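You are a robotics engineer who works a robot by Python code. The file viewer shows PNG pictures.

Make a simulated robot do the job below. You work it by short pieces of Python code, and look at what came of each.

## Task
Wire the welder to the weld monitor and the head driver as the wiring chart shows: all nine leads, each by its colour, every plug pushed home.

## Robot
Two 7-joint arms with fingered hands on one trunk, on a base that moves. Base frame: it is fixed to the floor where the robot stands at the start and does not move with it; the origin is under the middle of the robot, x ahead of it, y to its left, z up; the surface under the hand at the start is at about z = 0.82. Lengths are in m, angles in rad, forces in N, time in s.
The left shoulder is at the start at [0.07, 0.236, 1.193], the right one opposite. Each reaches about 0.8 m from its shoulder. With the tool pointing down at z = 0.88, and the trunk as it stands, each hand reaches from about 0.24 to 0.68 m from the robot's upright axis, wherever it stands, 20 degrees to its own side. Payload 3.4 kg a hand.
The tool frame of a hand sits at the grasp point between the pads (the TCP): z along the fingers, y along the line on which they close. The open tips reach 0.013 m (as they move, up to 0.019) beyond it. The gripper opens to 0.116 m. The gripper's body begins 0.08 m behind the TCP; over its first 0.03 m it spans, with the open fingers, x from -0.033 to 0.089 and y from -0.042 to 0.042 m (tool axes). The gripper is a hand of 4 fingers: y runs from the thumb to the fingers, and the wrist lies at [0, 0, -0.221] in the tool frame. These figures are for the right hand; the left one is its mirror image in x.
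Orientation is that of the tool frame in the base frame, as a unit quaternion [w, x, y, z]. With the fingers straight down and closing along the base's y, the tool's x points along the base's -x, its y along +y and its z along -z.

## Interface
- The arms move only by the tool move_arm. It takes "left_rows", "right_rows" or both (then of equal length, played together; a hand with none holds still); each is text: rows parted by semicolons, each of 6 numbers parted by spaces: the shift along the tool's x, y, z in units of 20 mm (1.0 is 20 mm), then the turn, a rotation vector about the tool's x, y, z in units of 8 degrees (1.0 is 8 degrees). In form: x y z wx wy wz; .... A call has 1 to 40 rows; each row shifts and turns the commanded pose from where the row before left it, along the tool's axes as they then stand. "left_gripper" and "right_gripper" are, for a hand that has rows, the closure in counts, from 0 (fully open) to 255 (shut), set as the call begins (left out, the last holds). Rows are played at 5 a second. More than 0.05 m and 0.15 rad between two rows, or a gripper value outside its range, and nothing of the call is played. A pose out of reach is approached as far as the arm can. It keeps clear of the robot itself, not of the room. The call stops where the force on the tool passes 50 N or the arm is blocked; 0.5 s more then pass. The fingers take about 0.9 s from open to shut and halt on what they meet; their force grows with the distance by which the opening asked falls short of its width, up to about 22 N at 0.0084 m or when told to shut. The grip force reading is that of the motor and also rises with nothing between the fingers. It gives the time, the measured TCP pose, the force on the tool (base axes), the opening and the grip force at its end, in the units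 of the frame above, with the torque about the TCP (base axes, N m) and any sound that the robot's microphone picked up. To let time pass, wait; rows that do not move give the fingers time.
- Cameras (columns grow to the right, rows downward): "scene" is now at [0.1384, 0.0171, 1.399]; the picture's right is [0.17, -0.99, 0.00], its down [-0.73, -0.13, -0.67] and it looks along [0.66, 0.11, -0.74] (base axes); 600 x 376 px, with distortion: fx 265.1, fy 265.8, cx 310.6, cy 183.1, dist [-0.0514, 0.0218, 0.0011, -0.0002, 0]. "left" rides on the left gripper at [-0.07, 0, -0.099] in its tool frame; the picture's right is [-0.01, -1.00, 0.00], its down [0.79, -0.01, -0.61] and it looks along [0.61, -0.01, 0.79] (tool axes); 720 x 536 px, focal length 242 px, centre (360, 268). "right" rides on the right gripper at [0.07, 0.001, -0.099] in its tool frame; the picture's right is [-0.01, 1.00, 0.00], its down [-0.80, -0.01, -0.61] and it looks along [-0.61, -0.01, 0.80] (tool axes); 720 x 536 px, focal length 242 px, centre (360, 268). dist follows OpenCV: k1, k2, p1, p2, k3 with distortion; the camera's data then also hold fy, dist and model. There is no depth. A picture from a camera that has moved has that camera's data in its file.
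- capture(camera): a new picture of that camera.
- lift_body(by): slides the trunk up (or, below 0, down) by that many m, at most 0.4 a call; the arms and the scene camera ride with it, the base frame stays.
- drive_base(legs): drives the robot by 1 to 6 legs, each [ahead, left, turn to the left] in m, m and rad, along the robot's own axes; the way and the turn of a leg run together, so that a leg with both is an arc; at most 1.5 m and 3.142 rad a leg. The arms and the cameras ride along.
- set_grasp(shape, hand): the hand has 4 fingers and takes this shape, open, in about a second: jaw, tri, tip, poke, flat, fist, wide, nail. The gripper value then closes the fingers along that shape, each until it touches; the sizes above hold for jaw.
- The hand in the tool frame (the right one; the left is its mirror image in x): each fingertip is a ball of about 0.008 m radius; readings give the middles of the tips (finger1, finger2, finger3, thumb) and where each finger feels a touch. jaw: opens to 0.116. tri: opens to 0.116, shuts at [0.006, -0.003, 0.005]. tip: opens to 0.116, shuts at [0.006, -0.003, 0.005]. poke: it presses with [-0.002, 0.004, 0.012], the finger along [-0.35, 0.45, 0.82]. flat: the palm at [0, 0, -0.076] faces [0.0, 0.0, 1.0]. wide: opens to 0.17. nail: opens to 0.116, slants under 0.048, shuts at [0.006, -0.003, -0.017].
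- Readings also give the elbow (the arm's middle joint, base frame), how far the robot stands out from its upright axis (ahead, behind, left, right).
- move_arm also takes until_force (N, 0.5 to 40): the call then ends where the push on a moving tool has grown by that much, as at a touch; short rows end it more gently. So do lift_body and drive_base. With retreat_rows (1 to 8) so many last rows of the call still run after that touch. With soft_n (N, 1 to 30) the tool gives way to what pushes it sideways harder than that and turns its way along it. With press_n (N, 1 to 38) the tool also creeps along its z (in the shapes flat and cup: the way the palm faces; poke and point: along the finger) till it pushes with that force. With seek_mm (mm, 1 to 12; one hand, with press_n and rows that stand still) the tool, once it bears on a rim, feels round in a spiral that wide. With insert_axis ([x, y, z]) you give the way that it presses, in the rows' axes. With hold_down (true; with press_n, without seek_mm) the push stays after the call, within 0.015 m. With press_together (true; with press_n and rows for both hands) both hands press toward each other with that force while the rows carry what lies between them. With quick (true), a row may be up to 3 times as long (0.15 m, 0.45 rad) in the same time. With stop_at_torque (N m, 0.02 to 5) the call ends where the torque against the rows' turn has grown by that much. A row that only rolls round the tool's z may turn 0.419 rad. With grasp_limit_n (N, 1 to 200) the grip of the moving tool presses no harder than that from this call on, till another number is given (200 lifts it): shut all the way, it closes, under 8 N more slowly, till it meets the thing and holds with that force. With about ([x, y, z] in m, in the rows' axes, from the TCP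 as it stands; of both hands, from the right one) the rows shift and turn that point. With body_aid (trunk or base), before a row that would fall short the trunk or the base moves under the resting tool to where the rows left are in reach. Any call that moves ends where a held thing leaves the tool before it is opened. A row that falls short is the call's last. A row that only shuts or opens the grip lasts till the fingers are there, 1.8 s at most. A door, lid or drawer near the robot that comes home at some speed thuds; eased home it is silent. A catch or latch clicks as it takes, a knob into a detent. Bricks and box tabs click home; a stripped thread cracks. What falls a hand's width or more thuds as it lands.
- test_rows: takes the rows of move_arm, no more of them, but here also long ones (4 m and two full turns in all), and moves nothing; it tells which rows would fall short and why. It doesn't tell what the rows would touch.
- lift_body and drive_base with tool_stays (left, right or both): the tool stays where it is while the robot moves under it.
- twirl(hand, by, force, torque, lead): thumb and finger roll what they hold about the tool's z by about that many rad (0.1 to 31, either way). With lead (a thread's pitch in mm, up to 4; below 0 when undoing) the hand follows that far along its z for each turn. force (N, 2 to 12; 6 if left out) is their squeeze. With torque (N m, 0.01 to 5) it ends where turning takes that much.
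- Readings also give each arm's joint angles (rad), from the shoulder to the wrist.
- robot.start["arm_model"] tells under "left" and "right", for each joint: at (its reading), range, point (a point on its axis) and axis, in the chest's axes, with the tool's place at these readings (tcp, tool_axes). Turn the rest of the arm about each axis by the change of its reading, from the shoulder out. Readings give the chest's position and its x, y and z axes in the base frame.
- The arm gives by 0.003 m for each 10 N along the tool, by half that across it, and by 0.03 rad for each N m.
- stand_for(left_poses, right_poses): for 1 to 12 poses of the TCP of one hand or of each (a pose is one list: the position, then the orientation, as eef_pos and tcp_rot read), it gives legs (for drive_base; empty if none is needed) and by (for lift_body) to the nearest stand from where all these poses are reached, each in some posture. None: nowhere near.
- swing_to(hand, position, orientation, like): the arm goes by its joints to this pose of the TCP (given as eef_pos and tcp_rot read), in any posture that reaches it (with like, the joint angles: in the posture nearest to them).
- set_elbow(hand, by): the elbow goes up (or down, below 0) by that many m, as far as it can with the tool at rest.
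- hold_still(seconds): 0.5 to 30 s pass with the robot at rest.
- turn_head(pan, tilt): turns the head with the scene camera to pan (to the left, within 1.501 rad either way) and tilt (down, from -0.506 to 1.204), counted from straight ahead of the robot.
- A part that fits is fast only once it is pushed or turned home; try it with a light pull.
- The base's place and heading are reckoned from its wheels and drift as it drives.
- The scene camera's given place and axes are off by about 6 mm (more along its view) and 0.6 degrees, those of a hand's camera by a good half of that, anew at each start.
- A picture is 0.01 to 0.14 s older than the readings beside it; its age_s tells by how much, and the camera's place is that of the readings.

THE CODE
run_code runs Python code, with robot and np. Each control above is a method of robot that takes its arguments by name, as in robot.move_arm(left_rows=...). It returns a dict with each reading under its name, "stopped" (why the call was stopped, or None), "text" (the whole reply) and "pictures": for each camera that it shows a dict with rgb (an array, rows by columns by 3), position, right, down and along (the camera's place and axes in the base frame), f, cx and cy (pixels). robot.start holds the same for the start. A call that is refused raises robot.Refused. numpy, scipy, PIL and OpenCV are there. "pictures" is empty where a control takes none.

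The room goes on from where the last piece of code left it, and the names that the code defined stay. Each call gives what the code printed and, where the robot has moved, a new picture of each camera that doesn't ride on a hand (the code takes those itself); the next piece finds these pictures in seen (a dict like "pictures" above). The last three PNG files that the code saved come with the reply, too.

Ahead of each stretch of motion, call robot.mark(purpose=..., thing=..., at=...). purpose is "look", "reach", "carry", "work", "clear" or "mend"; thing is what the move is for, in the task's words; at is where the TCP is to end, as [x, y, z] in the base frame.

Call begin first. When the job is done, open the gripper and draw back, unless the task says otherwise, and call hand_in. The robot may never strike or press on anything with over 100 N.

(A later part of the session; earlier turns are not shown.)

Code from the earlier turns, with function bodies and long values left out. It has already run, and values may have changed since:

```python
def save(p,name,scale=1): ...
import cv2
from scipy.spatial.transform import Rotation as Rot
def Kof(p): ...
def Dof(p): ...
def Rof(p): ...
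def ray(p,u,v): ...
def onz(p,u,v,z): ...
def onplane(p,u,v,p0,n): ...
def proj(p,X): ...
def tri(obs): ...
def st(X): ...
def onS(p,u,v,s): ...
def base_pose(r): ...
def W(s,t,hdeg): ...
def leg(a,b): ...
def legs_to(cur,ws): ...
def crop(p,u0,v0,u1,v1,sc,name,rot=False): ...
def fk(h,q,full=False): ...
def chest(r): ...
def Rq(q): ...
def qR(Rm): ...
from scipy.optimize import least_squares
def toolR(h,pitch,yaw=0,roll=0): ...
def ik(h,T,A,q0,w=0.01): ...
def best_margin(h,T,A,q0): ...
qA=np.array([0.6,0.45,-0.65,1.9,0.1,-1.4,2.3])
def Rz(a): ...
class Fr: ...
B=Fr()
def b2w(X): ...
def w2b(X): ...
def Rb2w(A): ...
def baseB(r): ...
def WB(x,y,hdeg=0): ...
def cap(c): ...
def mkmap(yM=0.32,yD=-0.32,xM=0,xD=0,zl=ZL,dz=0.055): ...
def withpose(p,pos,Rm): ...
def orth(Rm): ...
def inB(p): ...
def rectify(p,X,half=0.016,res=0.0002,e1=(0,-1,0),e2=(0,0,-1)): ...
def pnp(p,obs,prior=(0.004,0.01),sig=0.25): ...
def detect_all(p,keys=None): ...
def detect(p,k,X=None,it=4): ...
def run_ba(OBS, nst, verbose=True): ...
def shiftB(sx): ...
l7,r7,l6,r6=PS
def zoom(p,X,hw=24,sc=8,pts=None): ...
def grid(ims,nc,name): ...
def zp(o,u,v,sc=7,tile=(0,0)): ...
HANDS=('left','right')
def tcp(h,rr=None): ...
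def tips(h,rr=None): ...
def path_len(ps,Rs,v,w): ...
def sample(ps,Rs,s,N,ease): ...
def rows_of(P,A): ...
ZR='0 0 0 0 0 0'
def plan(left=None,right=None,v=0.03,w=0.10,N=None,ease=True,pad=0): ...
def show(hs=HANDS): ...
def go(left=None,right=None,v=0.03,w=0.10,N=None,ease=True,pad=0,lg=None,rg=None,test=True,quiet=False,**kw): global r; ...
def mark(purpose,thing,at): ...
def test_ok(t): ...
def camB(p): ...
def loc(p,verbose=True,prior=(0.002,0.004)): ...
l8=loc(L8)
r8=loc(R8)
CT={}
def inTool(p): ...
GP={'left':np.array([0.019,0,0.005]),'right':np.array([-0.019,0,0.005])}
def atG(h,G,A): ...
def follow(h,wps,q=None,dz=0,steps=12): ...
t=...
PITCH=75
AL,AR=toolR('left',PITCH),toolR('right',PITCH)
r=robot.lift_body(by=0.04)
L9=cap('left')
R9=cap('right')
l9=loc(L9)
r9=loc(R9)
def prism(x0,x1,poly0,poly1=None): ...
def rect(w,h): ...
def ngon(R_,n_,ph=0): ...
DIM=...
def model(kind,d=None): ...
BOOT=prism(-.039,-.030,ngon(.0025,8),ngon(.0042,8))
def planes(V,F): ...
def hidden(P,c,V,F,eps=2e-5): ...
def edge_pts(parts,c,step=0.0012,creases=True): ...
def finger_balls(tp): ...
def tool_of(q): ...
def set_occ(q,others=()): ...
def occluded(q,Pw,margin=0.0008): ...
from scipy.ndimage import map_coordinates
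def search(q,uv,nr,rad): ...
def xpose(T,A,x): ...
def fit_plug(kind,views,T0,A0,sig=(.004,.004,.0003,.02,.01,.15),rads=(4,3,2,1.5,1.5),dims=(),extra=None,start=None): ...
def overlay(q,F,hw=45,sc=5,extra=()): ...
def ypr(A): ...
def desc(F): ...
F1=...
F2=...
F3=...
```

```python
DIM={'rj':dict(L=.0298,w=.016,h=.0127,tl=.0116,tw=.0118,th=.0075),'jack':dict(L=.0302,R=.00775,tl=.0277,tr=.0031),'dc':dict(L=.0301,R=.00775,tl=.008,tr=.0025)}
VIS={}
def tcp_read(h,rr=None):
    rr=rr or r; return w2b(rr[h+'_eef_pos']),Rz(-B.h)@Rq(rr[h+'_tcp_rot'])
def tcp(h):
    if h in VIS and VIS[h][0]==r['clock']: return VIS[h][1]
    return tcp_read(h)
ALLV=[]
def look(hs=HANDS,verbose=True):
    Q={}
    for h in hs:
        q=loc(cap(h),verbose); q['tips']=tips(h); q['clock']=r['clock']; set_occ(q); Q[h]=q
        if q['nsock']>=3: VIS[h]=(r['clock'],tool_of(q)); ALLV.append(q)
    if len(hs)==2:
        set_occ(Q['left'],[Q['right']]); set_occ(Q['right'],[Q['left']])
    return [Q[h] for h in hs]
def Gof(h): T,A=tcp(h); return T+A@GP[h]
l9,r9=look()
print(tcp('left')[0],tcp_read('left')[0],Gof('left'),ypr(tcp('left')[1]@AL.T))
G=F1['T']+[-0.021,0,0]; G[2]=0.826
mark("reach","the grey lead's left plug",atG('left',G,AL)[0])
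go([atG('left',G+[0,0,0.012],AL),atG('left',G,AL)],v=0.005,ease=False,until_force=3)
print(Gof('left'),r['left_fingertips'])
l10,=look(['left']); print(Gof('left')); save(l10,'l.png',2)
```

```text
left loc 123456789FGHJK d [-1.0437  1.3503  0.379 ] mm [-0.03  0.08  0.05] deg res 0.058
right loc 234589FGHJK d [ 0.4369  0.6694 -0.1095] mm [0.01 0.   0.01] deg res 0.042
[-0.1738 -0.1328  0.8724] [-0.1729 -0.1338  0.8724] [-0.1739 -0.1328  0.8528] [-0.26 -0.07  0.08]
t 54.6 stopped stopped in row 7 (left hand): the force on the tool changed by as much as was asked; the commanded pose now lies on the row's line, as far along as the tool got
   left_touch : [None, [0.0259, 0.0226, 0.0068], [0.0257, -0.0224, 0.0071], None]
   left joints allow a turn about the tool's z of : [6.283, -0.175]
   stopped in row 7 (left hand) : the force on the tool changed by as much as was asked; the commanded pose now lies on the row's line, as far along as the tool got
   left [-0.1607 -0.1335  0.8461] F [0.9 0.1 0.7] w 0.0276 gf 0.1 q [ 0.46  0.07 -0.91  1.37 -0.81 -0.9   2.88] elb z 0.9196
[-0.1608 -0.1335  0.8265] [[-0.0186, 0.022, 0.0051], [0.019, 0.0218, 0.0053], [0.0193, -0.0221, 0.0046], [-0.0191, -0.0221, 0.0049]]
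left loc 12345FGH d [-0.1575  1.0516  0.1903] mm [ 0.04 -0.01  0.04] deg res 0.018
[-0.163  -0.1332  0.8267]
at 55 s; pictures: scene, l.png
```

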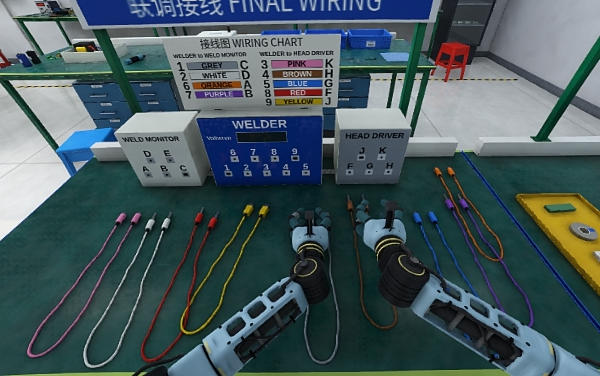

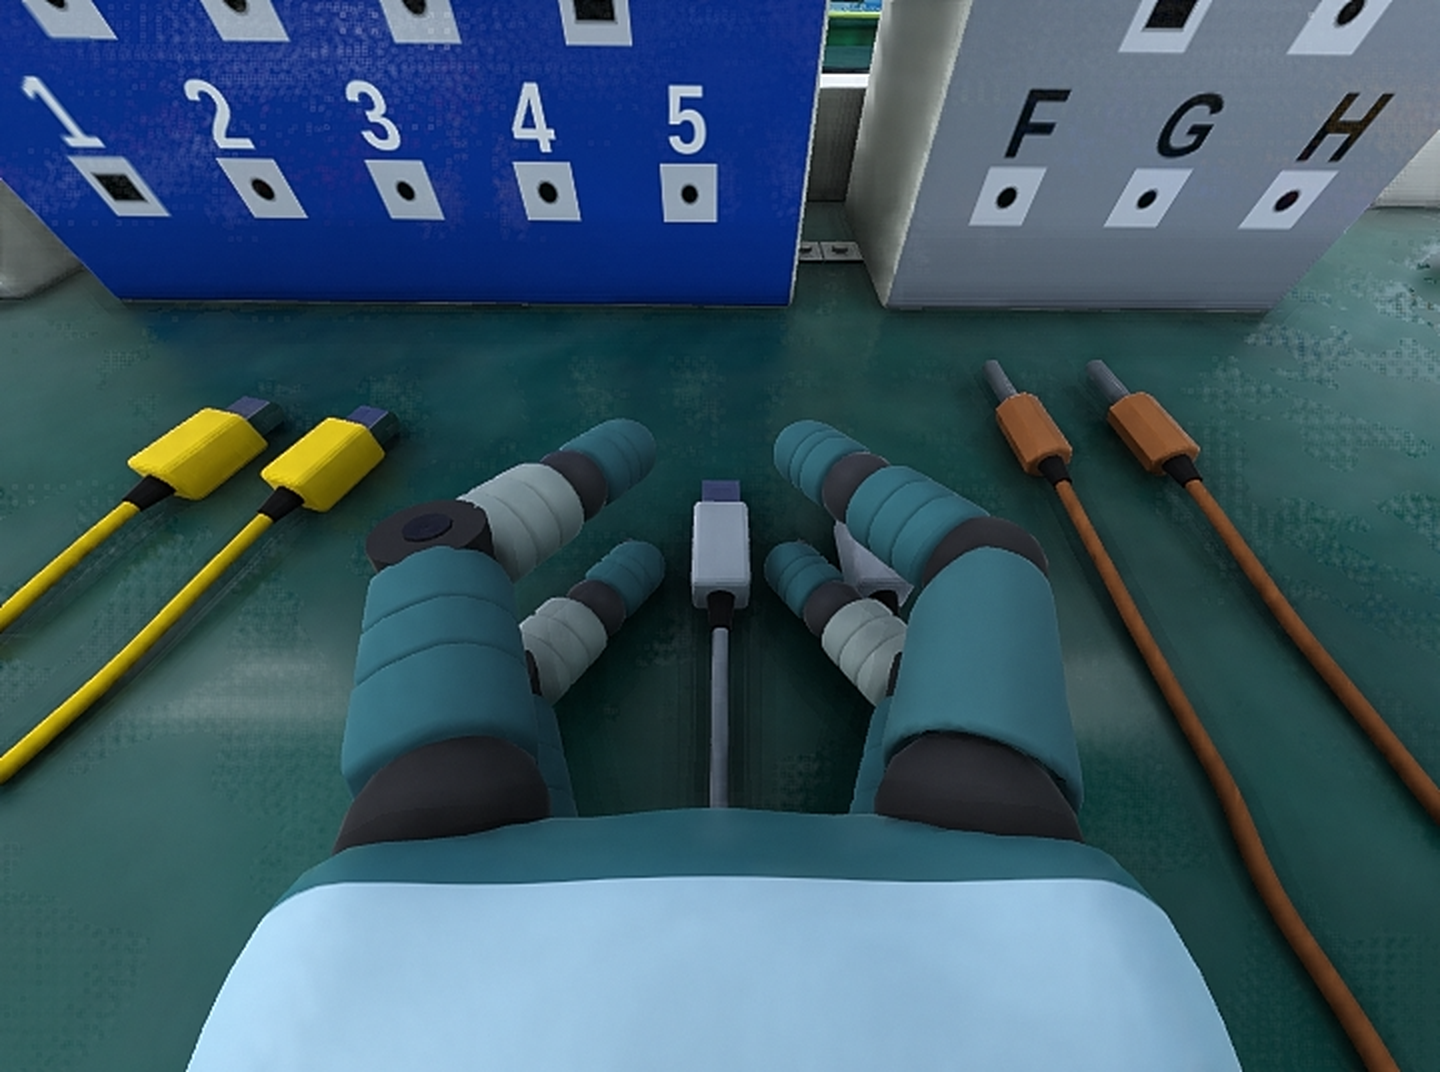

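```python
def grip(h,c,nrows=1,dz=0,**kw):
    global r
    T,A=tcp(h); d=A.T@np.array([0,0,dz])/0.02
    r=robot.move_arm(**{h+'_rows':'; '.join(['%.4f %.4f %.4f 0 0 0'%tuple(d)]+[ZR]*(nrows-1)),h+'_gripper':int(c)},**kw)
    show([h]); print('   tips',r[h+'_fingertips'])
grip('left',237,3,dz=0.0004)
l11,=look(['left']); print(Gof('left')); save(l11,'l.png',2)
F=fit_plug('rj',[l11],F1['T'],np.eye(3),sig=(.003,.003,.0003,.05,.02,.1)); print(desc(F))
grid([overlay(l11,F,50,8)],1,'c1.png')
```

```text
t 56.2 stopped None
   left_mean force : [-0.04, -0.28, 0.54]
   left_touch : [None, [0.0185, 0.0081, 0.0051], [0.0188, -0.0075, 0.0048], None]
   right_mean force : [-0.2, -0.31, -0.14]
   left joints allow a turn about the tool's z of : [6.283, -0.175]
   left [-0.1618 -0.1349  0.8465] F [ 0.1 -0.4  0.9] w 0.0129 gf 11.5 q [ 0.44  0.05 -0.88  1.37 -0.82 -0.89  2.85] elb z 0.9175
   tips [[-0.0189, 0.0047, -0.0013], [0.0187, 0.0137, 0.004], [0.0189, -0.0128, 0.0039], [-0.0188, -0.0084, 0.001]]
left loc 12345FGH d [-0.2232  0.9483  0.1865] mm [ 0.04 -0.01  0.05] deg res 0.023
[-0.1631 -0.1337  0.8269]
T [-0.1429 -0.1328  0.8264] ypr [ 0.5  -0.34  1.18] mad 0.14 n 47 sd [0.31 0.21 0.28 1.54 0.71 0.55]
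at 56 s; pictures: scene, l.png, c1.png
```

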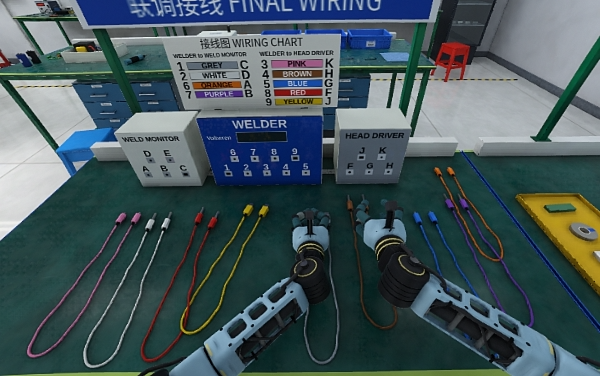

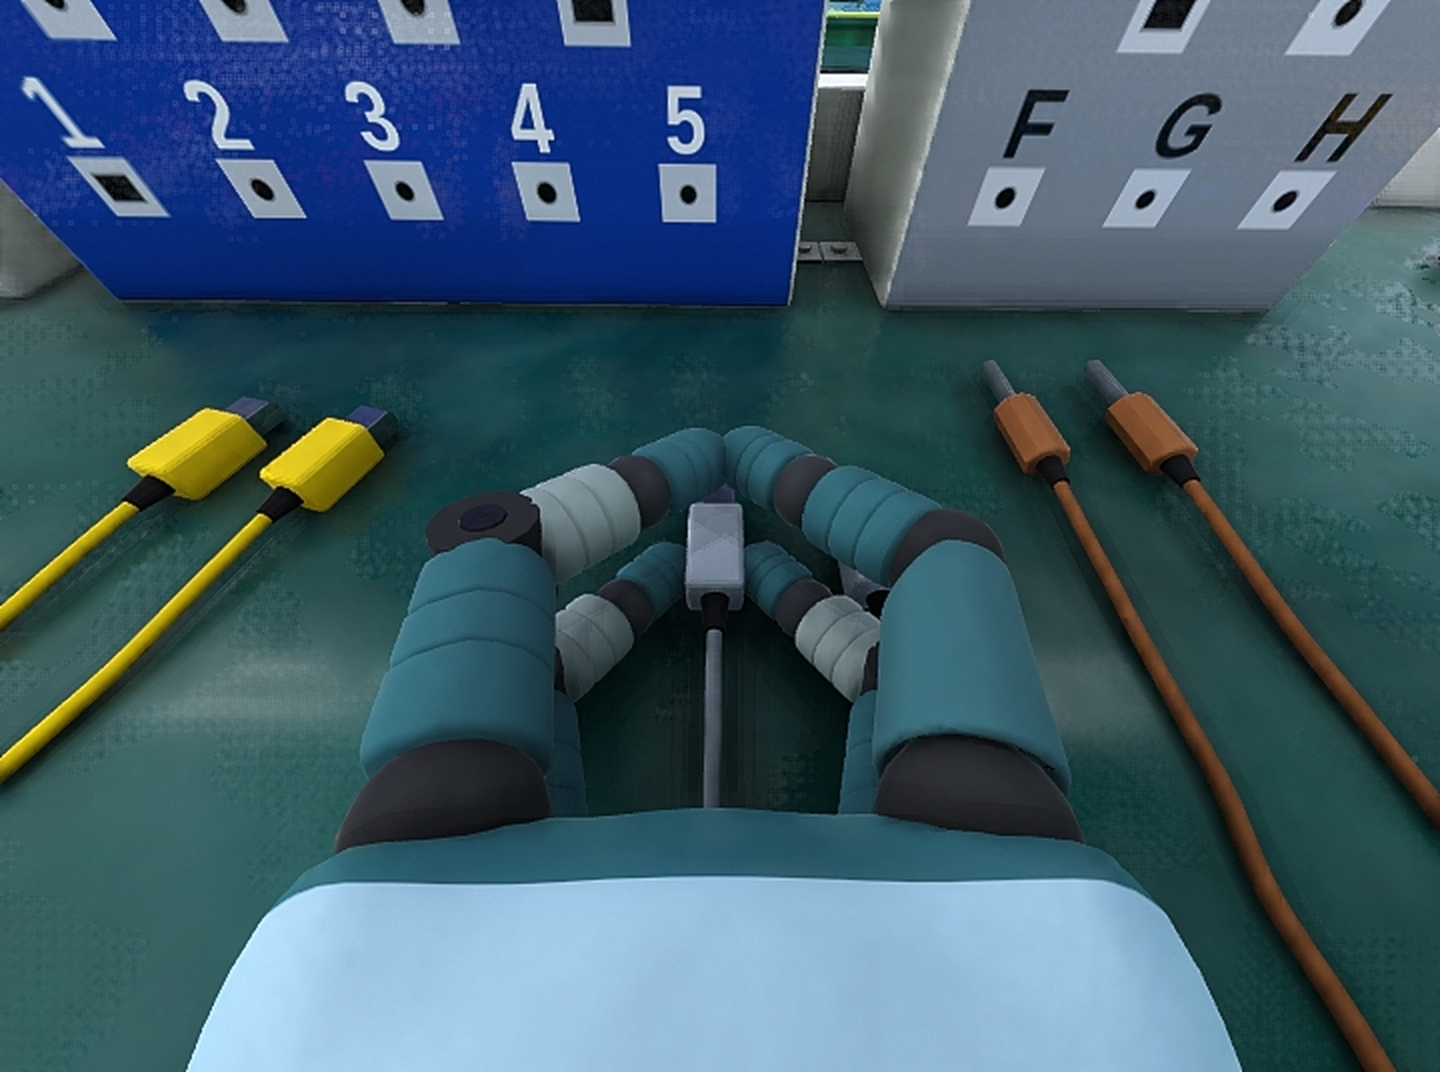

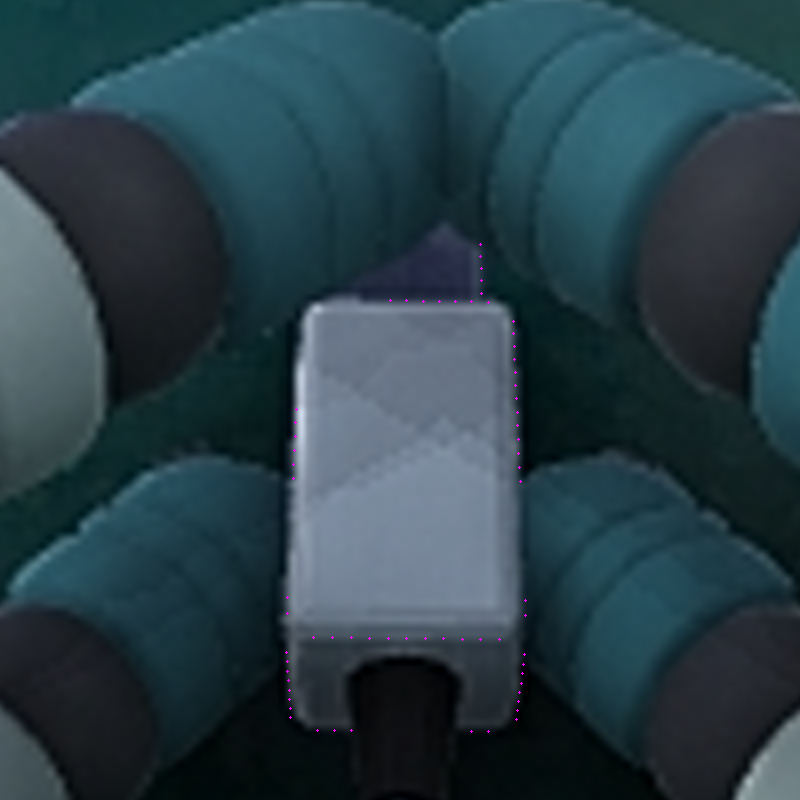

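```python
def to_tool(q,F):
    T,A=tool_of(q); return A.T@(F['T']-T),A.T@F['A']
HELD={}
HELD['left']=dict(kind='rj',ref=to_tool(l11,F),cur=to_tool(l11,F),q0=l11)
print(HELD['left']['ref'][0])
F2=fit_plug('rj',[l10,l11,r7,r6],np.array([-0.1423,-0.178,0.8265]),np.eye(3),sig=(.004,.004,.0003,.02,.01,.15)); print(desc(F2))
G0=Gof('left'); G=F2['T']+[-0.021,0,0]
mark("reach","the grey lead's right plug",atG('right',G+[0,0,0.025],AR)[0])
go([atG('left',G0+[-0.004,0.004,0.025],AL),atG('left',[-0.185,-0.03,0.90],AL)],[atG('right',[-0.185,-0.278,0.89],AR),atG('right',[-0.175,-0.2,0.868],AR),atG('right',G+[-0.006,0,0.025],AR)],v=0.02,rg=192)
l12,r12=look(); save(l12,'l.png',2); save(r12,'r.png',2); print(r['left_fingertips'])
```

```text
[0.0142 0.0008 0.0246]
T [-0.1425 -0.178   0.8267] ypr [-0.29 -0.03 -0.53] mad 0.20 n 304 sd [0.18 0.12 0.2  0.7  0.44 0.39]
t 59.1 stopped None
   left_touch : [None, [0.0194, 0.0085, 0.0038], [0.0192, -0.0081, 0.0041], None]
   left joints allow a turn about the tool's z of : [6.283, -1.047]
   right joints allow a turn about the tool's z of : [0.524, -6.283]
   left [-0.1832 -0.0307  0.9191] F [ 0.3 -0.1 -0.9] w 0.0129 gf 11.9 q [ 0.29  0.32 -0.66  1.87 -0.51 -0.93  2.52] elb z 0.9107
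   right [-0.1687 -0.1805  0.8705] F [ 0.2 -0.3  0. ] w 0.0295 gf 0.0 q [ 0.39  0.13 -0.83  1.54 -0.73 -0.92  2.74] elb z 0.9128
left loc 123456789BCFGHJK d [-0.0821  0.0909  0.9172] mm [-0.07  0.14  0.05] deg res 0.036
right loc 12345789FGHJK d [-0.0503  0.1763 -0.2588] mm [-0.07 -0.03  0.05] deg res 0.057
[[-0.0189, 0.0047, -0.0013], [0.0187, 0.0137, 0.004], [0.0189, -0.0128, 0.0039], [-0.0188, -0.0084, 0.001]]
at 59 s; pictures: scene, l.png, r.png
```

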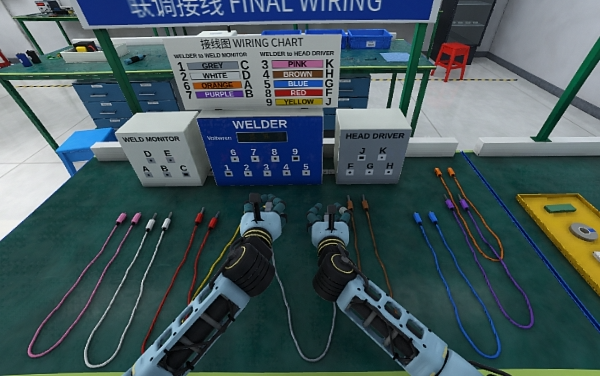

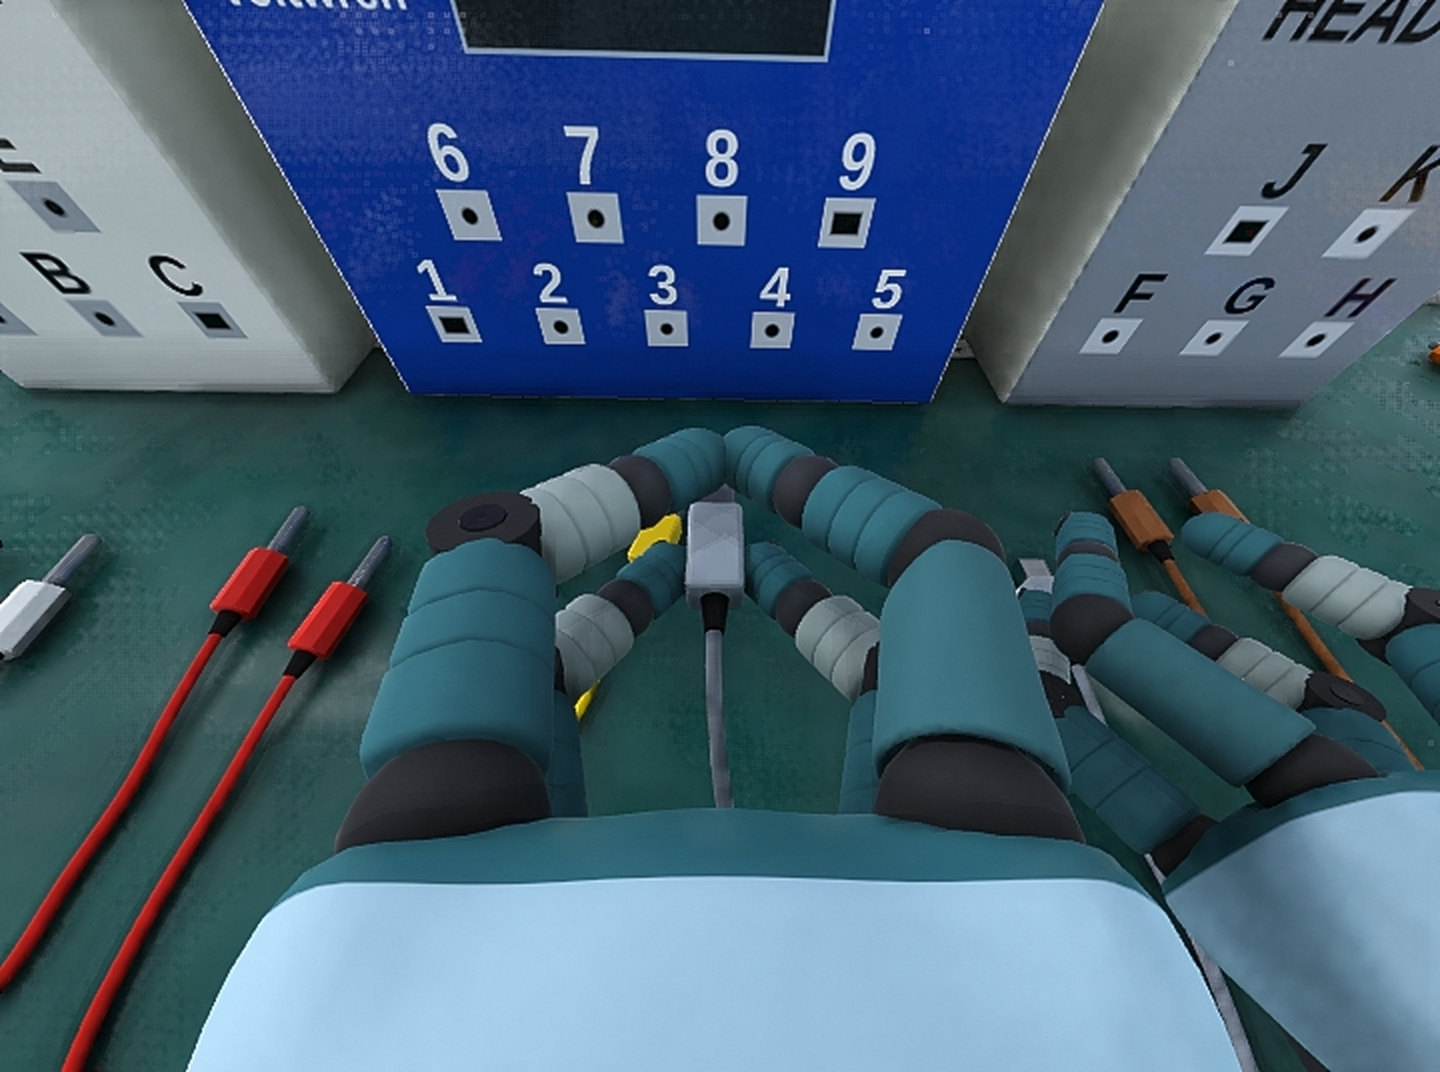

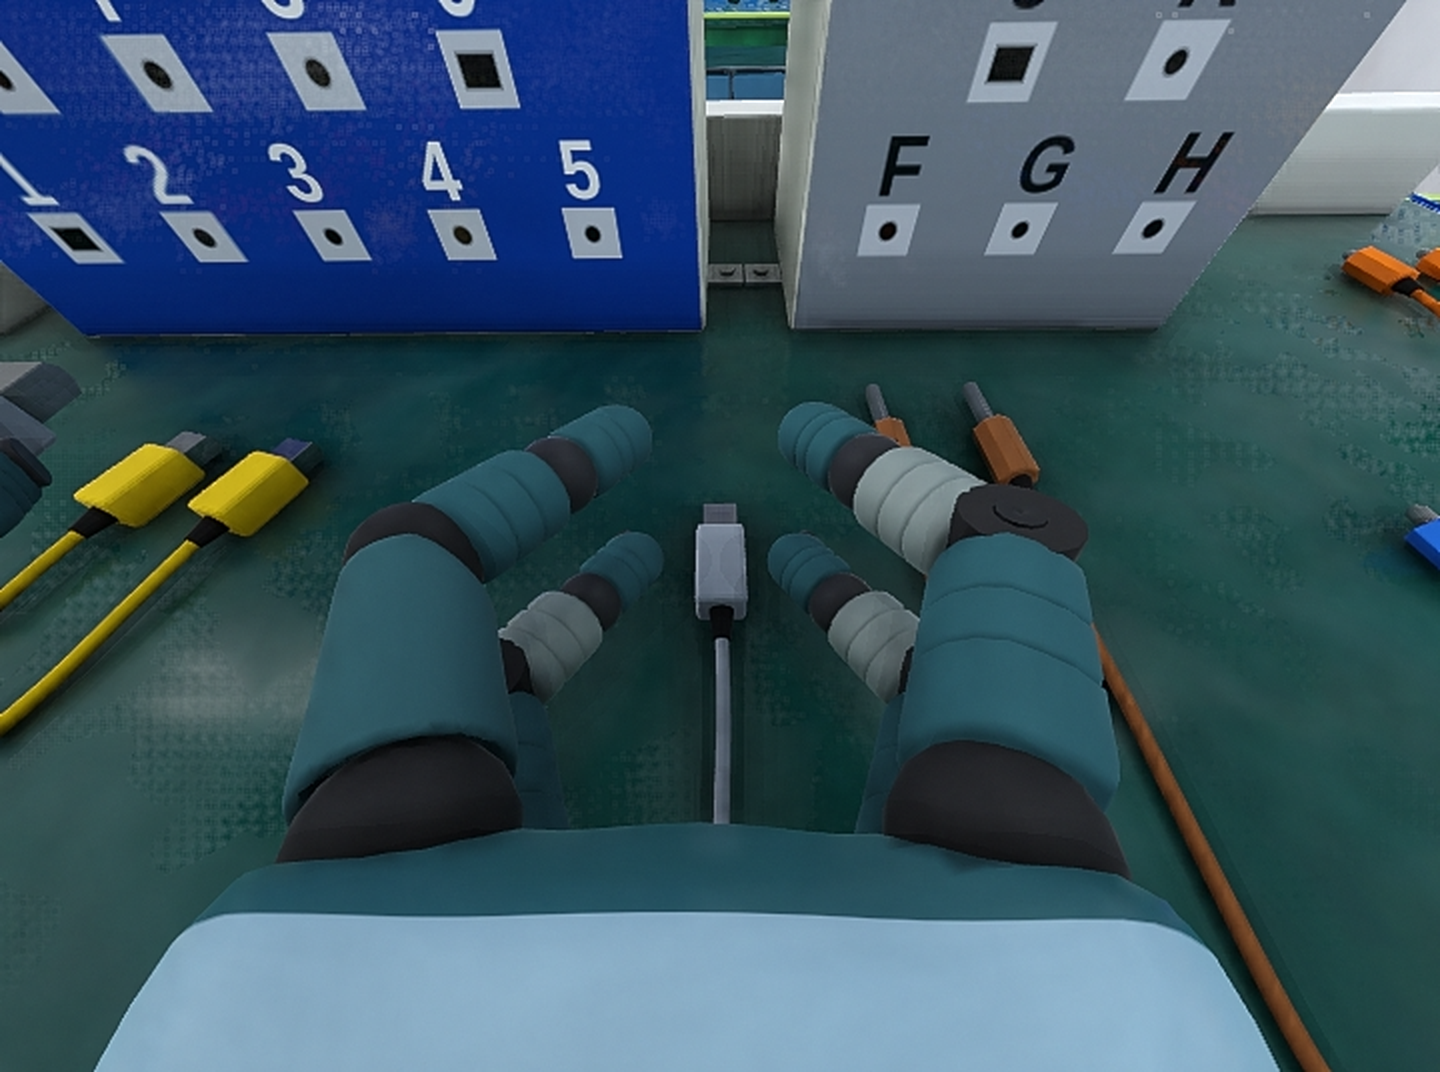

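```python
ZT=0.8265
def fit_table(kind,views,T0,yaw=0,roll=0,ss=0.004):
    A0=Rot.from_euler('ZYX',[yaw,0,roll],degrees=True).as_matrix()
    return fit_plug(kind,views,np.array([T0[0],T0[1],ZT]),A0,sig=(ss,ss,.0002,.02,.004,.2))
def pick(h,F,thing,back=0.021,c=237,pitch=None):
    yaw=ypr(F['A'])[0]; A=toolR(h,pitch or PITCH,yaw); G=F['T']-F['A'][:,0]*back; G[2]=0.8268
    mark("reach",thing,atG(h,G,A)[0])
    go(**{h:[atG(h,G+[0,0,0.012],A),atG(h,G,A)]},v=0.005,w=0.05,ease=False,until_force=3.5)
    q,=look([h]); Fp=fit_table(F['kind'],[q],F['T'],yaw); Gn=Gof(h); d=Fp['A'].T@(Gn-Fp['T'])
    print('grip point in plug frame',d*1000,desc(Fp))
    if abs(d[0]+back)>0.0035 or abs(d[1])>0.004 or Gn[2]>0.8292:
        save(q,'r.png',2); raise RuntimeError('grasp pose is off')
    grip(h,c,3,dz=0.0003 if Gn[2]<0.827 else 0)
    q,=look([h]); Fq=fit_plug(F['kind'],[q],Fp['T'],Fp['A'],sig=(.002,.003,.0004,.3 if F['kind']!='rj' else .05,.02,.1)); print(desc(Fq))
    HELD[h]=dict(kind=F['kind'],ref=to_tool(q,Fq),cur=to_tool(q,Fq),q0=q,F0=Fq); print('in tool',HELD[h]['ref'][0]*1000)
    return q,Fq
F2=fit_table('rj',[r12],F2['T']); print(desc(F2))
r13,F=pick('right',F2,"the grey lead's right plug")
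save(r13,'r.png',1.5); grid([overlay(r13,F,50,6)],1,'c1.png')
```

```text
T [-0.1419 -0.1784  0.8264] ypr [0.9  0.03 0.39] mad 0.17 n 103 sd [0.19 0.12 0.19 0.84 0.22 0.28]
t 60.8 stopped None
   left_touch : [None, [0.0194, 0.0081, 0.003], [0.0189, -0.0081, 0.0042], None]
   right_touch : [None, None, [-0.0256, -0.023, 0.0069], None]
   right joints allow a turn about the tool's z of : [0.349, -6.283]
   right [-0.161  -0.1797  0.8473] F [-0.5  0.8  1.2] w 0.0295 gf 0.0 q [ 0.33  0.05 -0.72  1.44 -0.85 -0.78  2.74] elb z 0.9025
right loc 2345FGH d [0.3721 0.1675 0.4819] mm [ 0.07 -0.03  0.03] deg res 0.018
grip point in plug frame [-20.7843   0.4539   0.6278] T [-0.142  -0.1784  0.8264] ypr [ 0.97 -0.04  0.27] mad 0.14 n 105 sd [0.19 0.1  0.18 0.79 0.21 0.23]
t 62.4 stopped None
   left_mean force : [0.12, -0.1, -0.29]
   left_touch : [None, [0.0188, 0.0077, 0.0038], [0.0191, -0.0085, 0.004], None]
   right_mean force : [0.13, -0.12, 1.15]
   right_touch : [None, [-0.0201, 0.0095, 0.0067], [-0.0199, -0.0099, 0.0059], None]
   right joints allow a turn about the tool's z of : [0.349, -6.283]
   right [-0.1615 -0.1795  0.8472] F [-1.2  0.6  1.7] w 0.0067 gf 0.1 q [ 0.32  0.05 -0.72  1.44 -0.85 -0.78  2.73] elb z 0.9025
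   tips [[0.0185, 0.0106, 0.0046], [-0.019, 0.0147, 0.0059], [-0.0191, -0.0153, 0.006], [0.0198, -0.012, 0.0051]]
right loc 2345FGH d [0.3256 0.106  0.4564] mm [ 0.08 -0.03  0.02] deg res 0.013
T [-0.1415 -0.1769  0.8261] ypr [ 0.52 -0.5   0.07] mad 0.18 n 102 sd [0.29 0.11 0.3  0.97 0.52 0.23]
in tool [-14.1022  -1.0663  26.3337]
at 62 s; pictures: scene, r.png, c1.png
```

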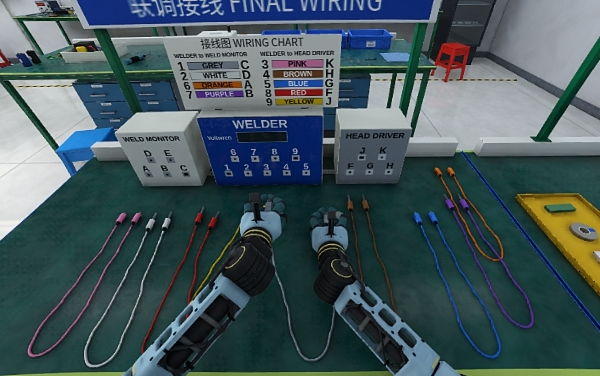

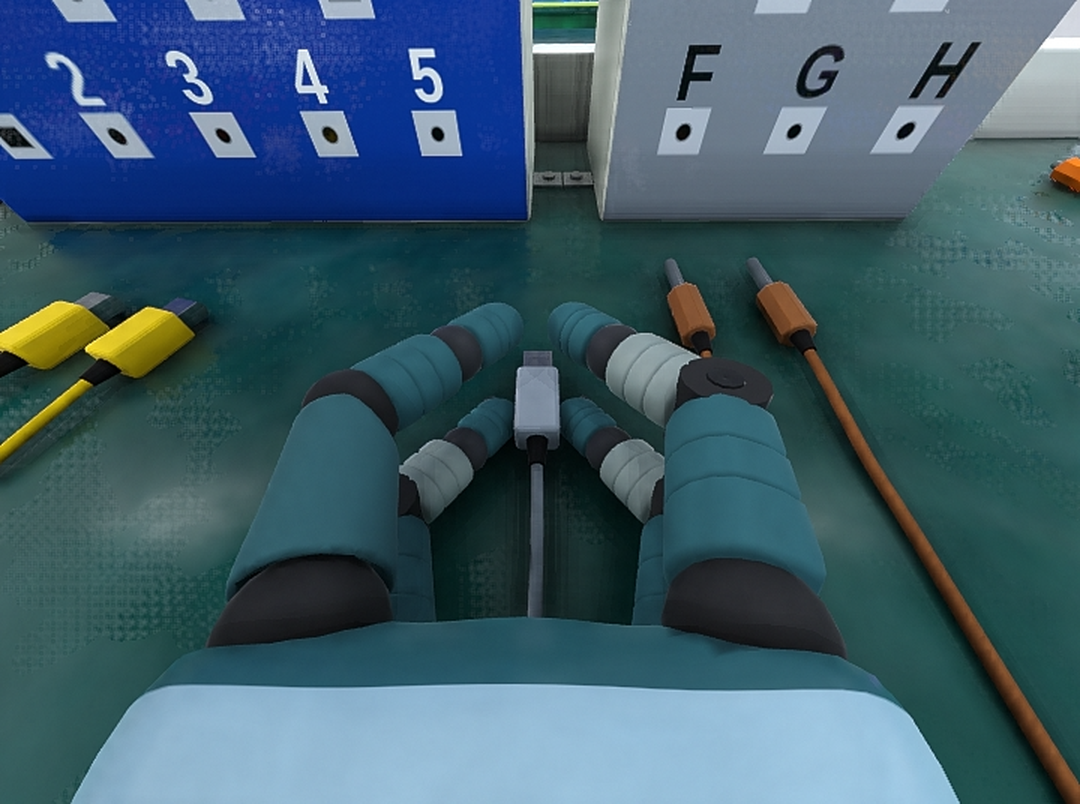

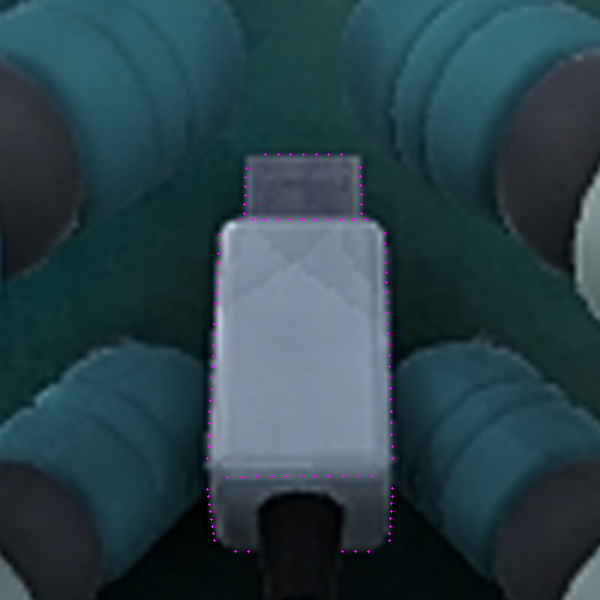

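```python
def regrip_check(h,Fp):
    q,=look([h]); Fq=fit_plug(Fp['kind'],[q],Fp['T'],Fp['A'],sig=(.002,.003,.0004,.3 if Fp['kind']!='rj' else .05,.02,.1)); print(desc(Fq))
    HELD[h]=dict(kind=Fp['kind'],ref=to_tool(q,Fq),cur=to_tool(q,Fq),q0=q,F0=Fq); print('in tool',HELD[h]['ref'][0]*1000); return q,Fq
grip('right',255,2)
r14,F=regrip_check('right',F)
save(r14,'r.png',1.5); grid([overlay(r14,F,50,6)],1,'c1.png')
```

```text
t 63.4 stopped None
   left_mean force : [0.17, 0.31, 0.1]
   left_touch : [None, [0.019, 0.0072, 0.0038], [0.0192, -0.0086, 0.0041], None]
   right_mean force : [0.46, 0.0, 1.64]
   right_touch : [None, [-0.0193, 0.0079, 0.0046], [-0.0182, -0.0073, 0.0048], None]
   right joints allow a turn about the tool's z of : [0.349, -6.283]
   right [-0.1611 -0.1799  0.8471] F [0.1 0.6 1.4] w 0.0026 gf 21.9 q [ 0.33  0.05 -0.72  1.44 -0.85 -0.78  2.74] elb z 0.9025
   tips [[0.0185, 0.0043, 0.0038], [-0.0191, 0.0133, 0.0053], [-0.0191, -0.013, 0.0043], [0.0187, -0.0054, 0.0029]]
right loc 2345FGH d [0.3454 0.091  0.4176] mm [ 0.08 -0.03  0.03] deg res 0.012
T [-0.1414 -0.1777  0.8261] ypr [-0.64 -0.59 -0.3 ] mad 0.09 n 51 sd [0.34 0.27 0.34 1.41 0.67 0.56]
in tool [-14.1155  -0.589   26.0403]
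at 63 s; pictures: scene, r.png, c1.png
```

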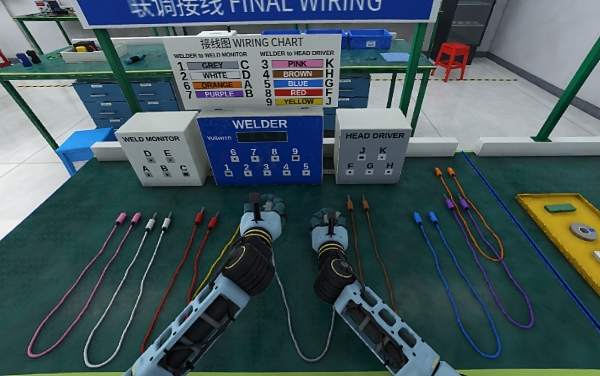

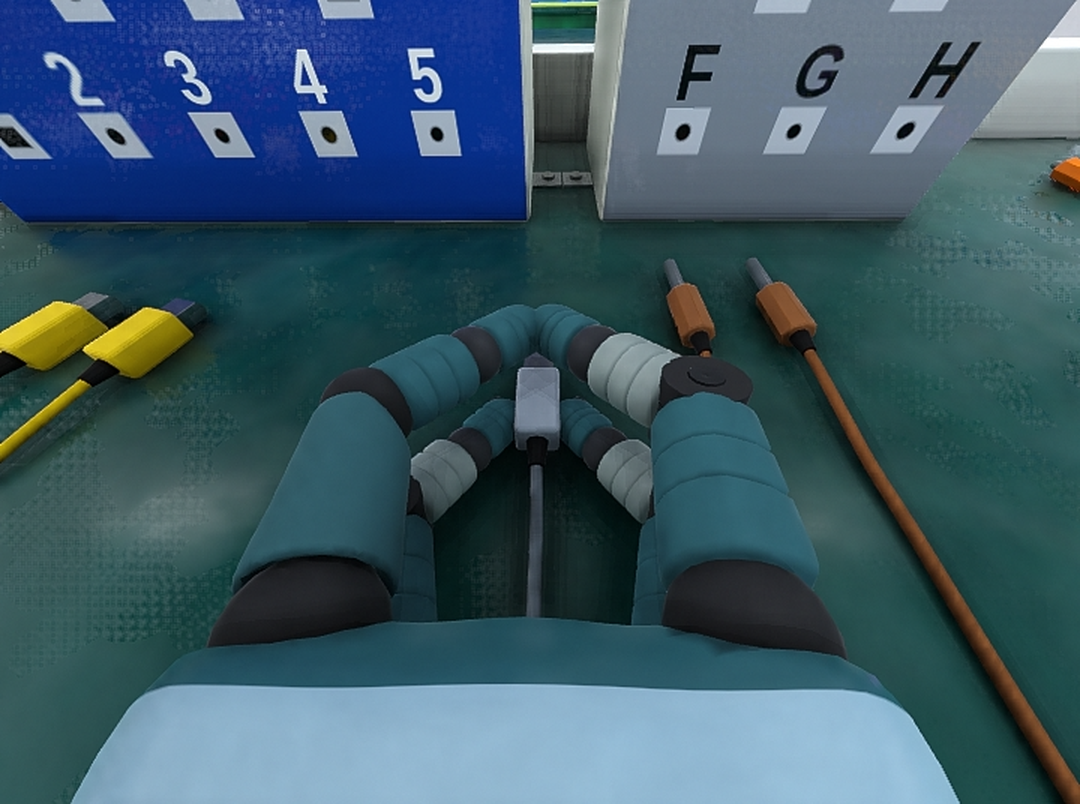

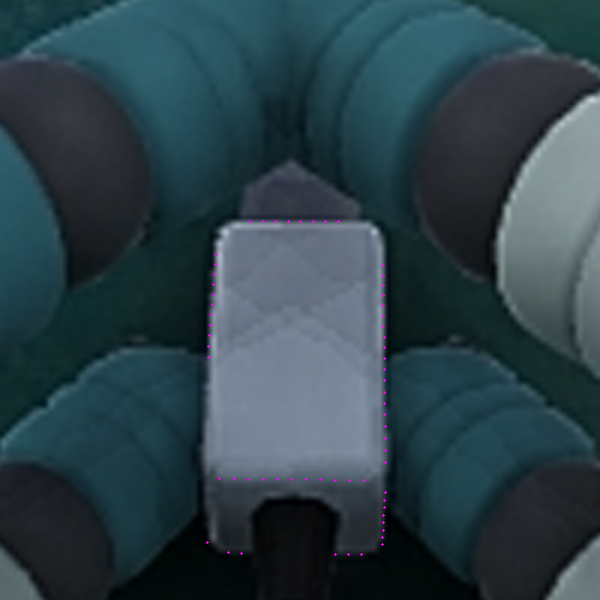

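```python
for xx in (-0.27,-0.24,-0.2):
    wl=[atG('left',[-0.20,-0.045,0.98],AL),atG('left',[xx,-0.07,1.17],AL)]; wr=[atG('right',Gof('right')+[-0.004,-0.002,0.03],AR),atG('right',[-0.195,-0.21,0.96],AR),atG('right',[xx,-0.22,1.17],AR)]
    t=robot.test_rows(**plan(wl,wr)); print(xx,t['text'][:300])
    if test_ok(t): break
mark("carry","the grey lead",wl[-1][0])
go(wl,wr,lg=255)
l15,r15=look(); save(l15,'l.png',1.5); save(r15,'r.png',1.5); print(r['left_fingertips'],r['right_fingertips'])
save(cap('scene'),'s.png',2)
```

```text
-0.27 every row is in reach
left fingertips at the last pose, as now bent (base frame): [[0.719, 0.029, 1.208], [0.727, 0.022, 1.17], [0.719, 0.046, 1.17], [0.714, 0.04, 1.208]]
right fingertips at the last pose, as now bent (base frame): [[0.665, 0.18, 1.207], [0.67, 0.19, 1.17], [0.678, 0.165, 1.17], [0
t 67.0 stopped None
   left_touch : [None, [0.0188, 0.0085, 0.0046], [0.0195, -0.0081, 0.0036], None]
   right_touch : [None, [-0.0185, 0.0074, 0.0052], [-0.0189, -0.0075, 0.0051], None]
   left joints allow a turn about the tool's z of : [6.283, -0.873]
   right joints allow a turn about the tool's z of : [0.524, -6.283]
   left [-0.2702 -0.0684  1.1904] F [ 0.5 -0.3 -0.5] w 0.0127 gf 21.7 q [ 0.81  0.03 -0.62  2.26 -0.26 -1.81  2.07] elb z 0.9867
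   right [-0.2681 -0.2213  1.1895] F [-0.2 -1.2  0. ] w 0.0024 gf 22.4 q [ 0.74 -0.06 -0.57  2.26 -0.35 -1.78  1.96] elb z 0.9732
left loc 5ABDEHJK d [-0.2075  0.6851  0.5286] mm [-0.11  0.07 -0.  ] deg res 0.054
right loc 167CDF d [-0.4524  0.7651 -0.8387] mm [0.05 0.03 0.1 ] deg res 0.024
[[-0.0188, 0.0032, 0.0001], [0.0187, 0.0137, 0.004], [0.0189, -0.0128, 0.0039], [-0.0198, -0.0068, 0.0003]] [[0.0185, 0.0043, 0.0038], [-0.0191, 0.0133, 0.0053], [-0.0191, -0.013, 0.0043], [0.0187, -0.0054, 0.0029]]
at 70 s; pictures: scene, l.png, r.png, s.png
```

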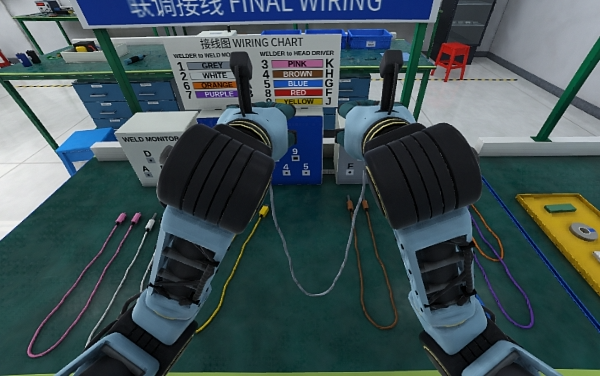

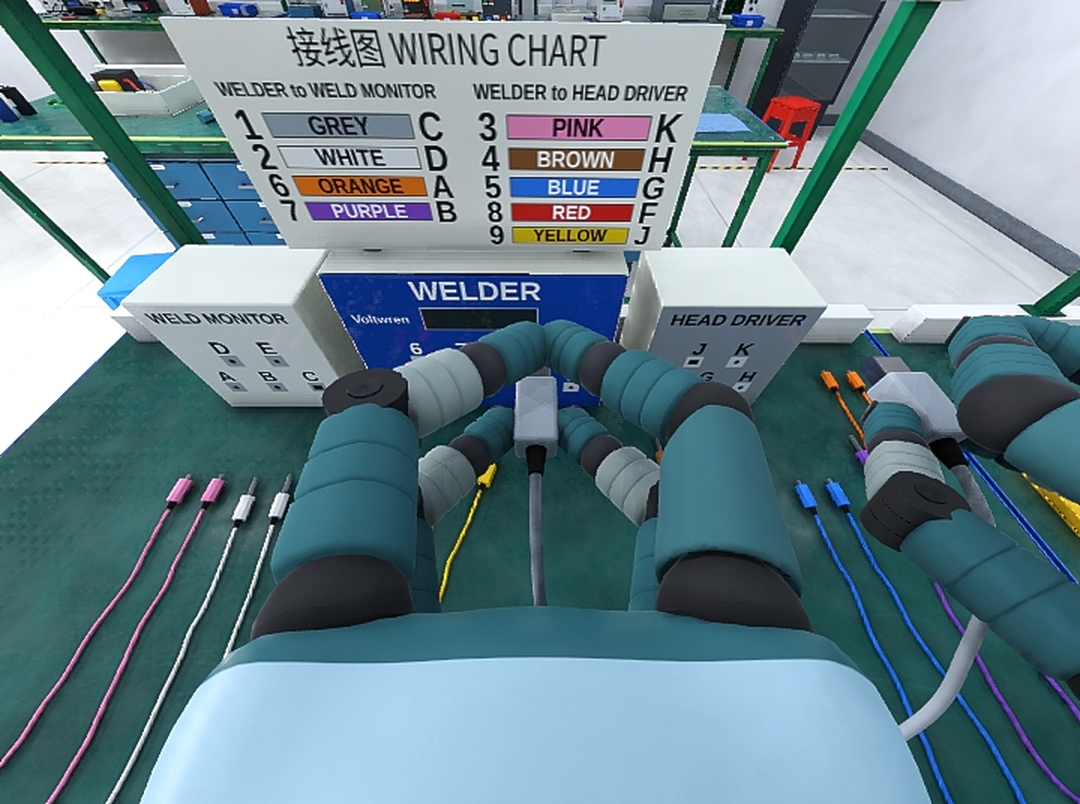

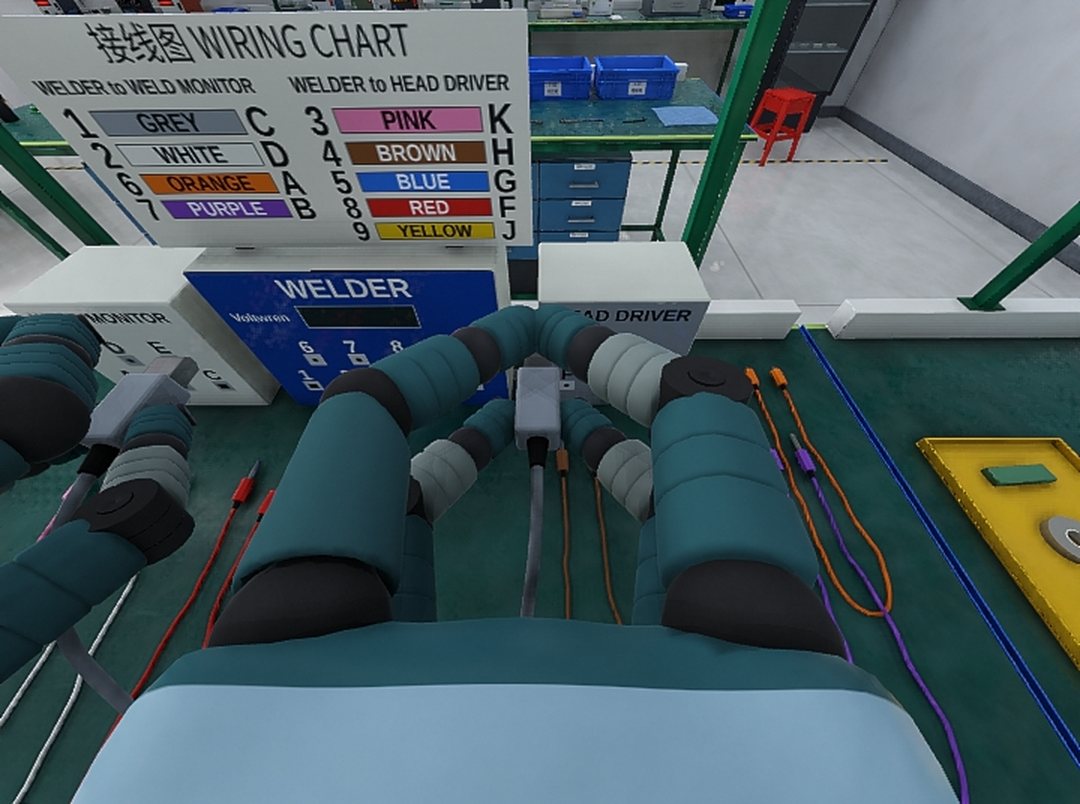

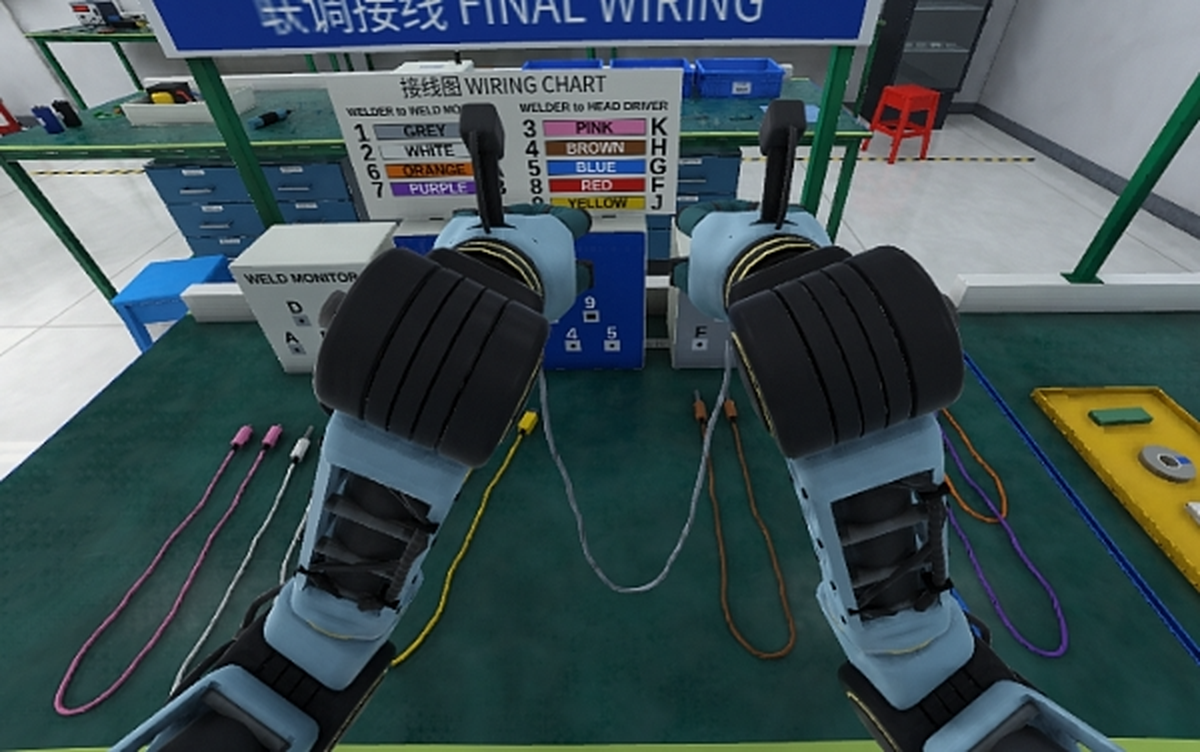

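```python
def inhand(h,q,others=(),sig=(.0007,.0007,.0005,.05,.08,.06),update=True):
    Hd=HELD[h]; T,A=tool_of(q); t,a=Hd['ref']; T0,A0=T+A@t,A@a
    g=A0.T@(T+A@GP[h]-T0)   # pinch point in the plug frame
    def extra(Tp,Ap): return A0.T@((Tp+Ap@g)-(T0+A0@g))/np.array(sig[:3])
    sr=list(sig[3:]); 
    if Hd['kind']!='rj': sr[0]=0.3
    F=fit_plug(Hd['kind'],[q,*others],T0,A0,sig=(.01,.01,.01,*sr),extra=extra,start=(T+A@Hd['cur'][0],A@Hd['cur'][1]),rads=(3,2,1.5,1.5))
    if update: Hd['cur']=to_tool(q,F)
    tip=F['T']+F['A'][:,0]*DIM[Hd['kind']]['tl']; F['tip']=tip
    print(h,'tip',tip*1000,'shift in hand',(F['x'][:3]*1000).round(2),np.degrees(F['x'][3:6]).round(1),'ypr',ypr(F['A']),'mad %.2f n %d'%(F['mad'],F['n']))
    return F
Fa=inhand('left',l15); Fb=inhand('left',l15,[r15]); Fc=inhand('right',r15); Fd=inhand('right',r15,[l15])
grid([overlay(l15,Fa,50,4),overlay(r15,Fa,50,4),overlay(r15,Fb,50,4),overlay(r15,Fc,50,4),overlay(l15,Fc,50,4),overlay(l15,Fd,50,4)],3,'c1.png')
s15=inB(cap('scene'))
print([onz(s15,316,295,z) for z in (0.823,0.85,0.88)])
print([onplane(r15,u/1.5,v/1.5,[0,-0.07,0],np.array([0,1,0])) for u,v in [(85,480),(68,640),(100,680),(130,712)]])
print([onplane(l15,u/1.5,v/1.5,[0,-0.22,0],np.array([0,1,0])) for u,v in [(960,470),(975,630),(945,695),(905,730)]])
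```

```text
left tip [-238.9847  -68.1709 1169.1656] shift in hand [0.27 0.11 0.32] [-0.2 -0.5 -0. ] ypr [-0.1  -0.67  0.92] mad 0.22 n 39
left tip [-239.2934  -68.1458 1169.2614] shift in hand [-0.04  0.17  0.47] [ 0.4 -0.3 -0.2] ypr [-0.28 -0.44  1.5 ] mad 0.31 n 113
right tip [-236.6999 -220.2901 1168.1401] shift in hand [ 0.18  0.22 -0.38] [0.9 1.4 0.7] ypr [-0.3   1.12  0.65] mad 0.14 n 50
right tip [-236.9698 -221.0071 1169.3222] shift in hand [-0.08 -0.29  0.64] [-1.2  0.6 -0.4] ypr [-1.38  0.3  -1.45] mad 0.28 n 128
[array([-0.3711, -0.1555,  0.823 ]), array([-0.3847, -0.155 ,  0.85  ]), array([-0.3998, -0.1544,  0.88  ])]
[array([-0.2937, -0.07  ,  1.1692]), array([-0.3364, -0.07  ,  1.1422]), array([-0.3466, -0.07  ,  1.1239]), array([-0.3559, -0.07  ,  1.1054])]
[array([-0.2897, -0.22  ,  1.1689]), array([-0.3356, -0.22  ,  1.1392]), array([-0.3537, -0.22  ,  1.1137]), array([-0.3655, -0.22  ,  1.0862])]
at 72 s; pictures: c1.png
```

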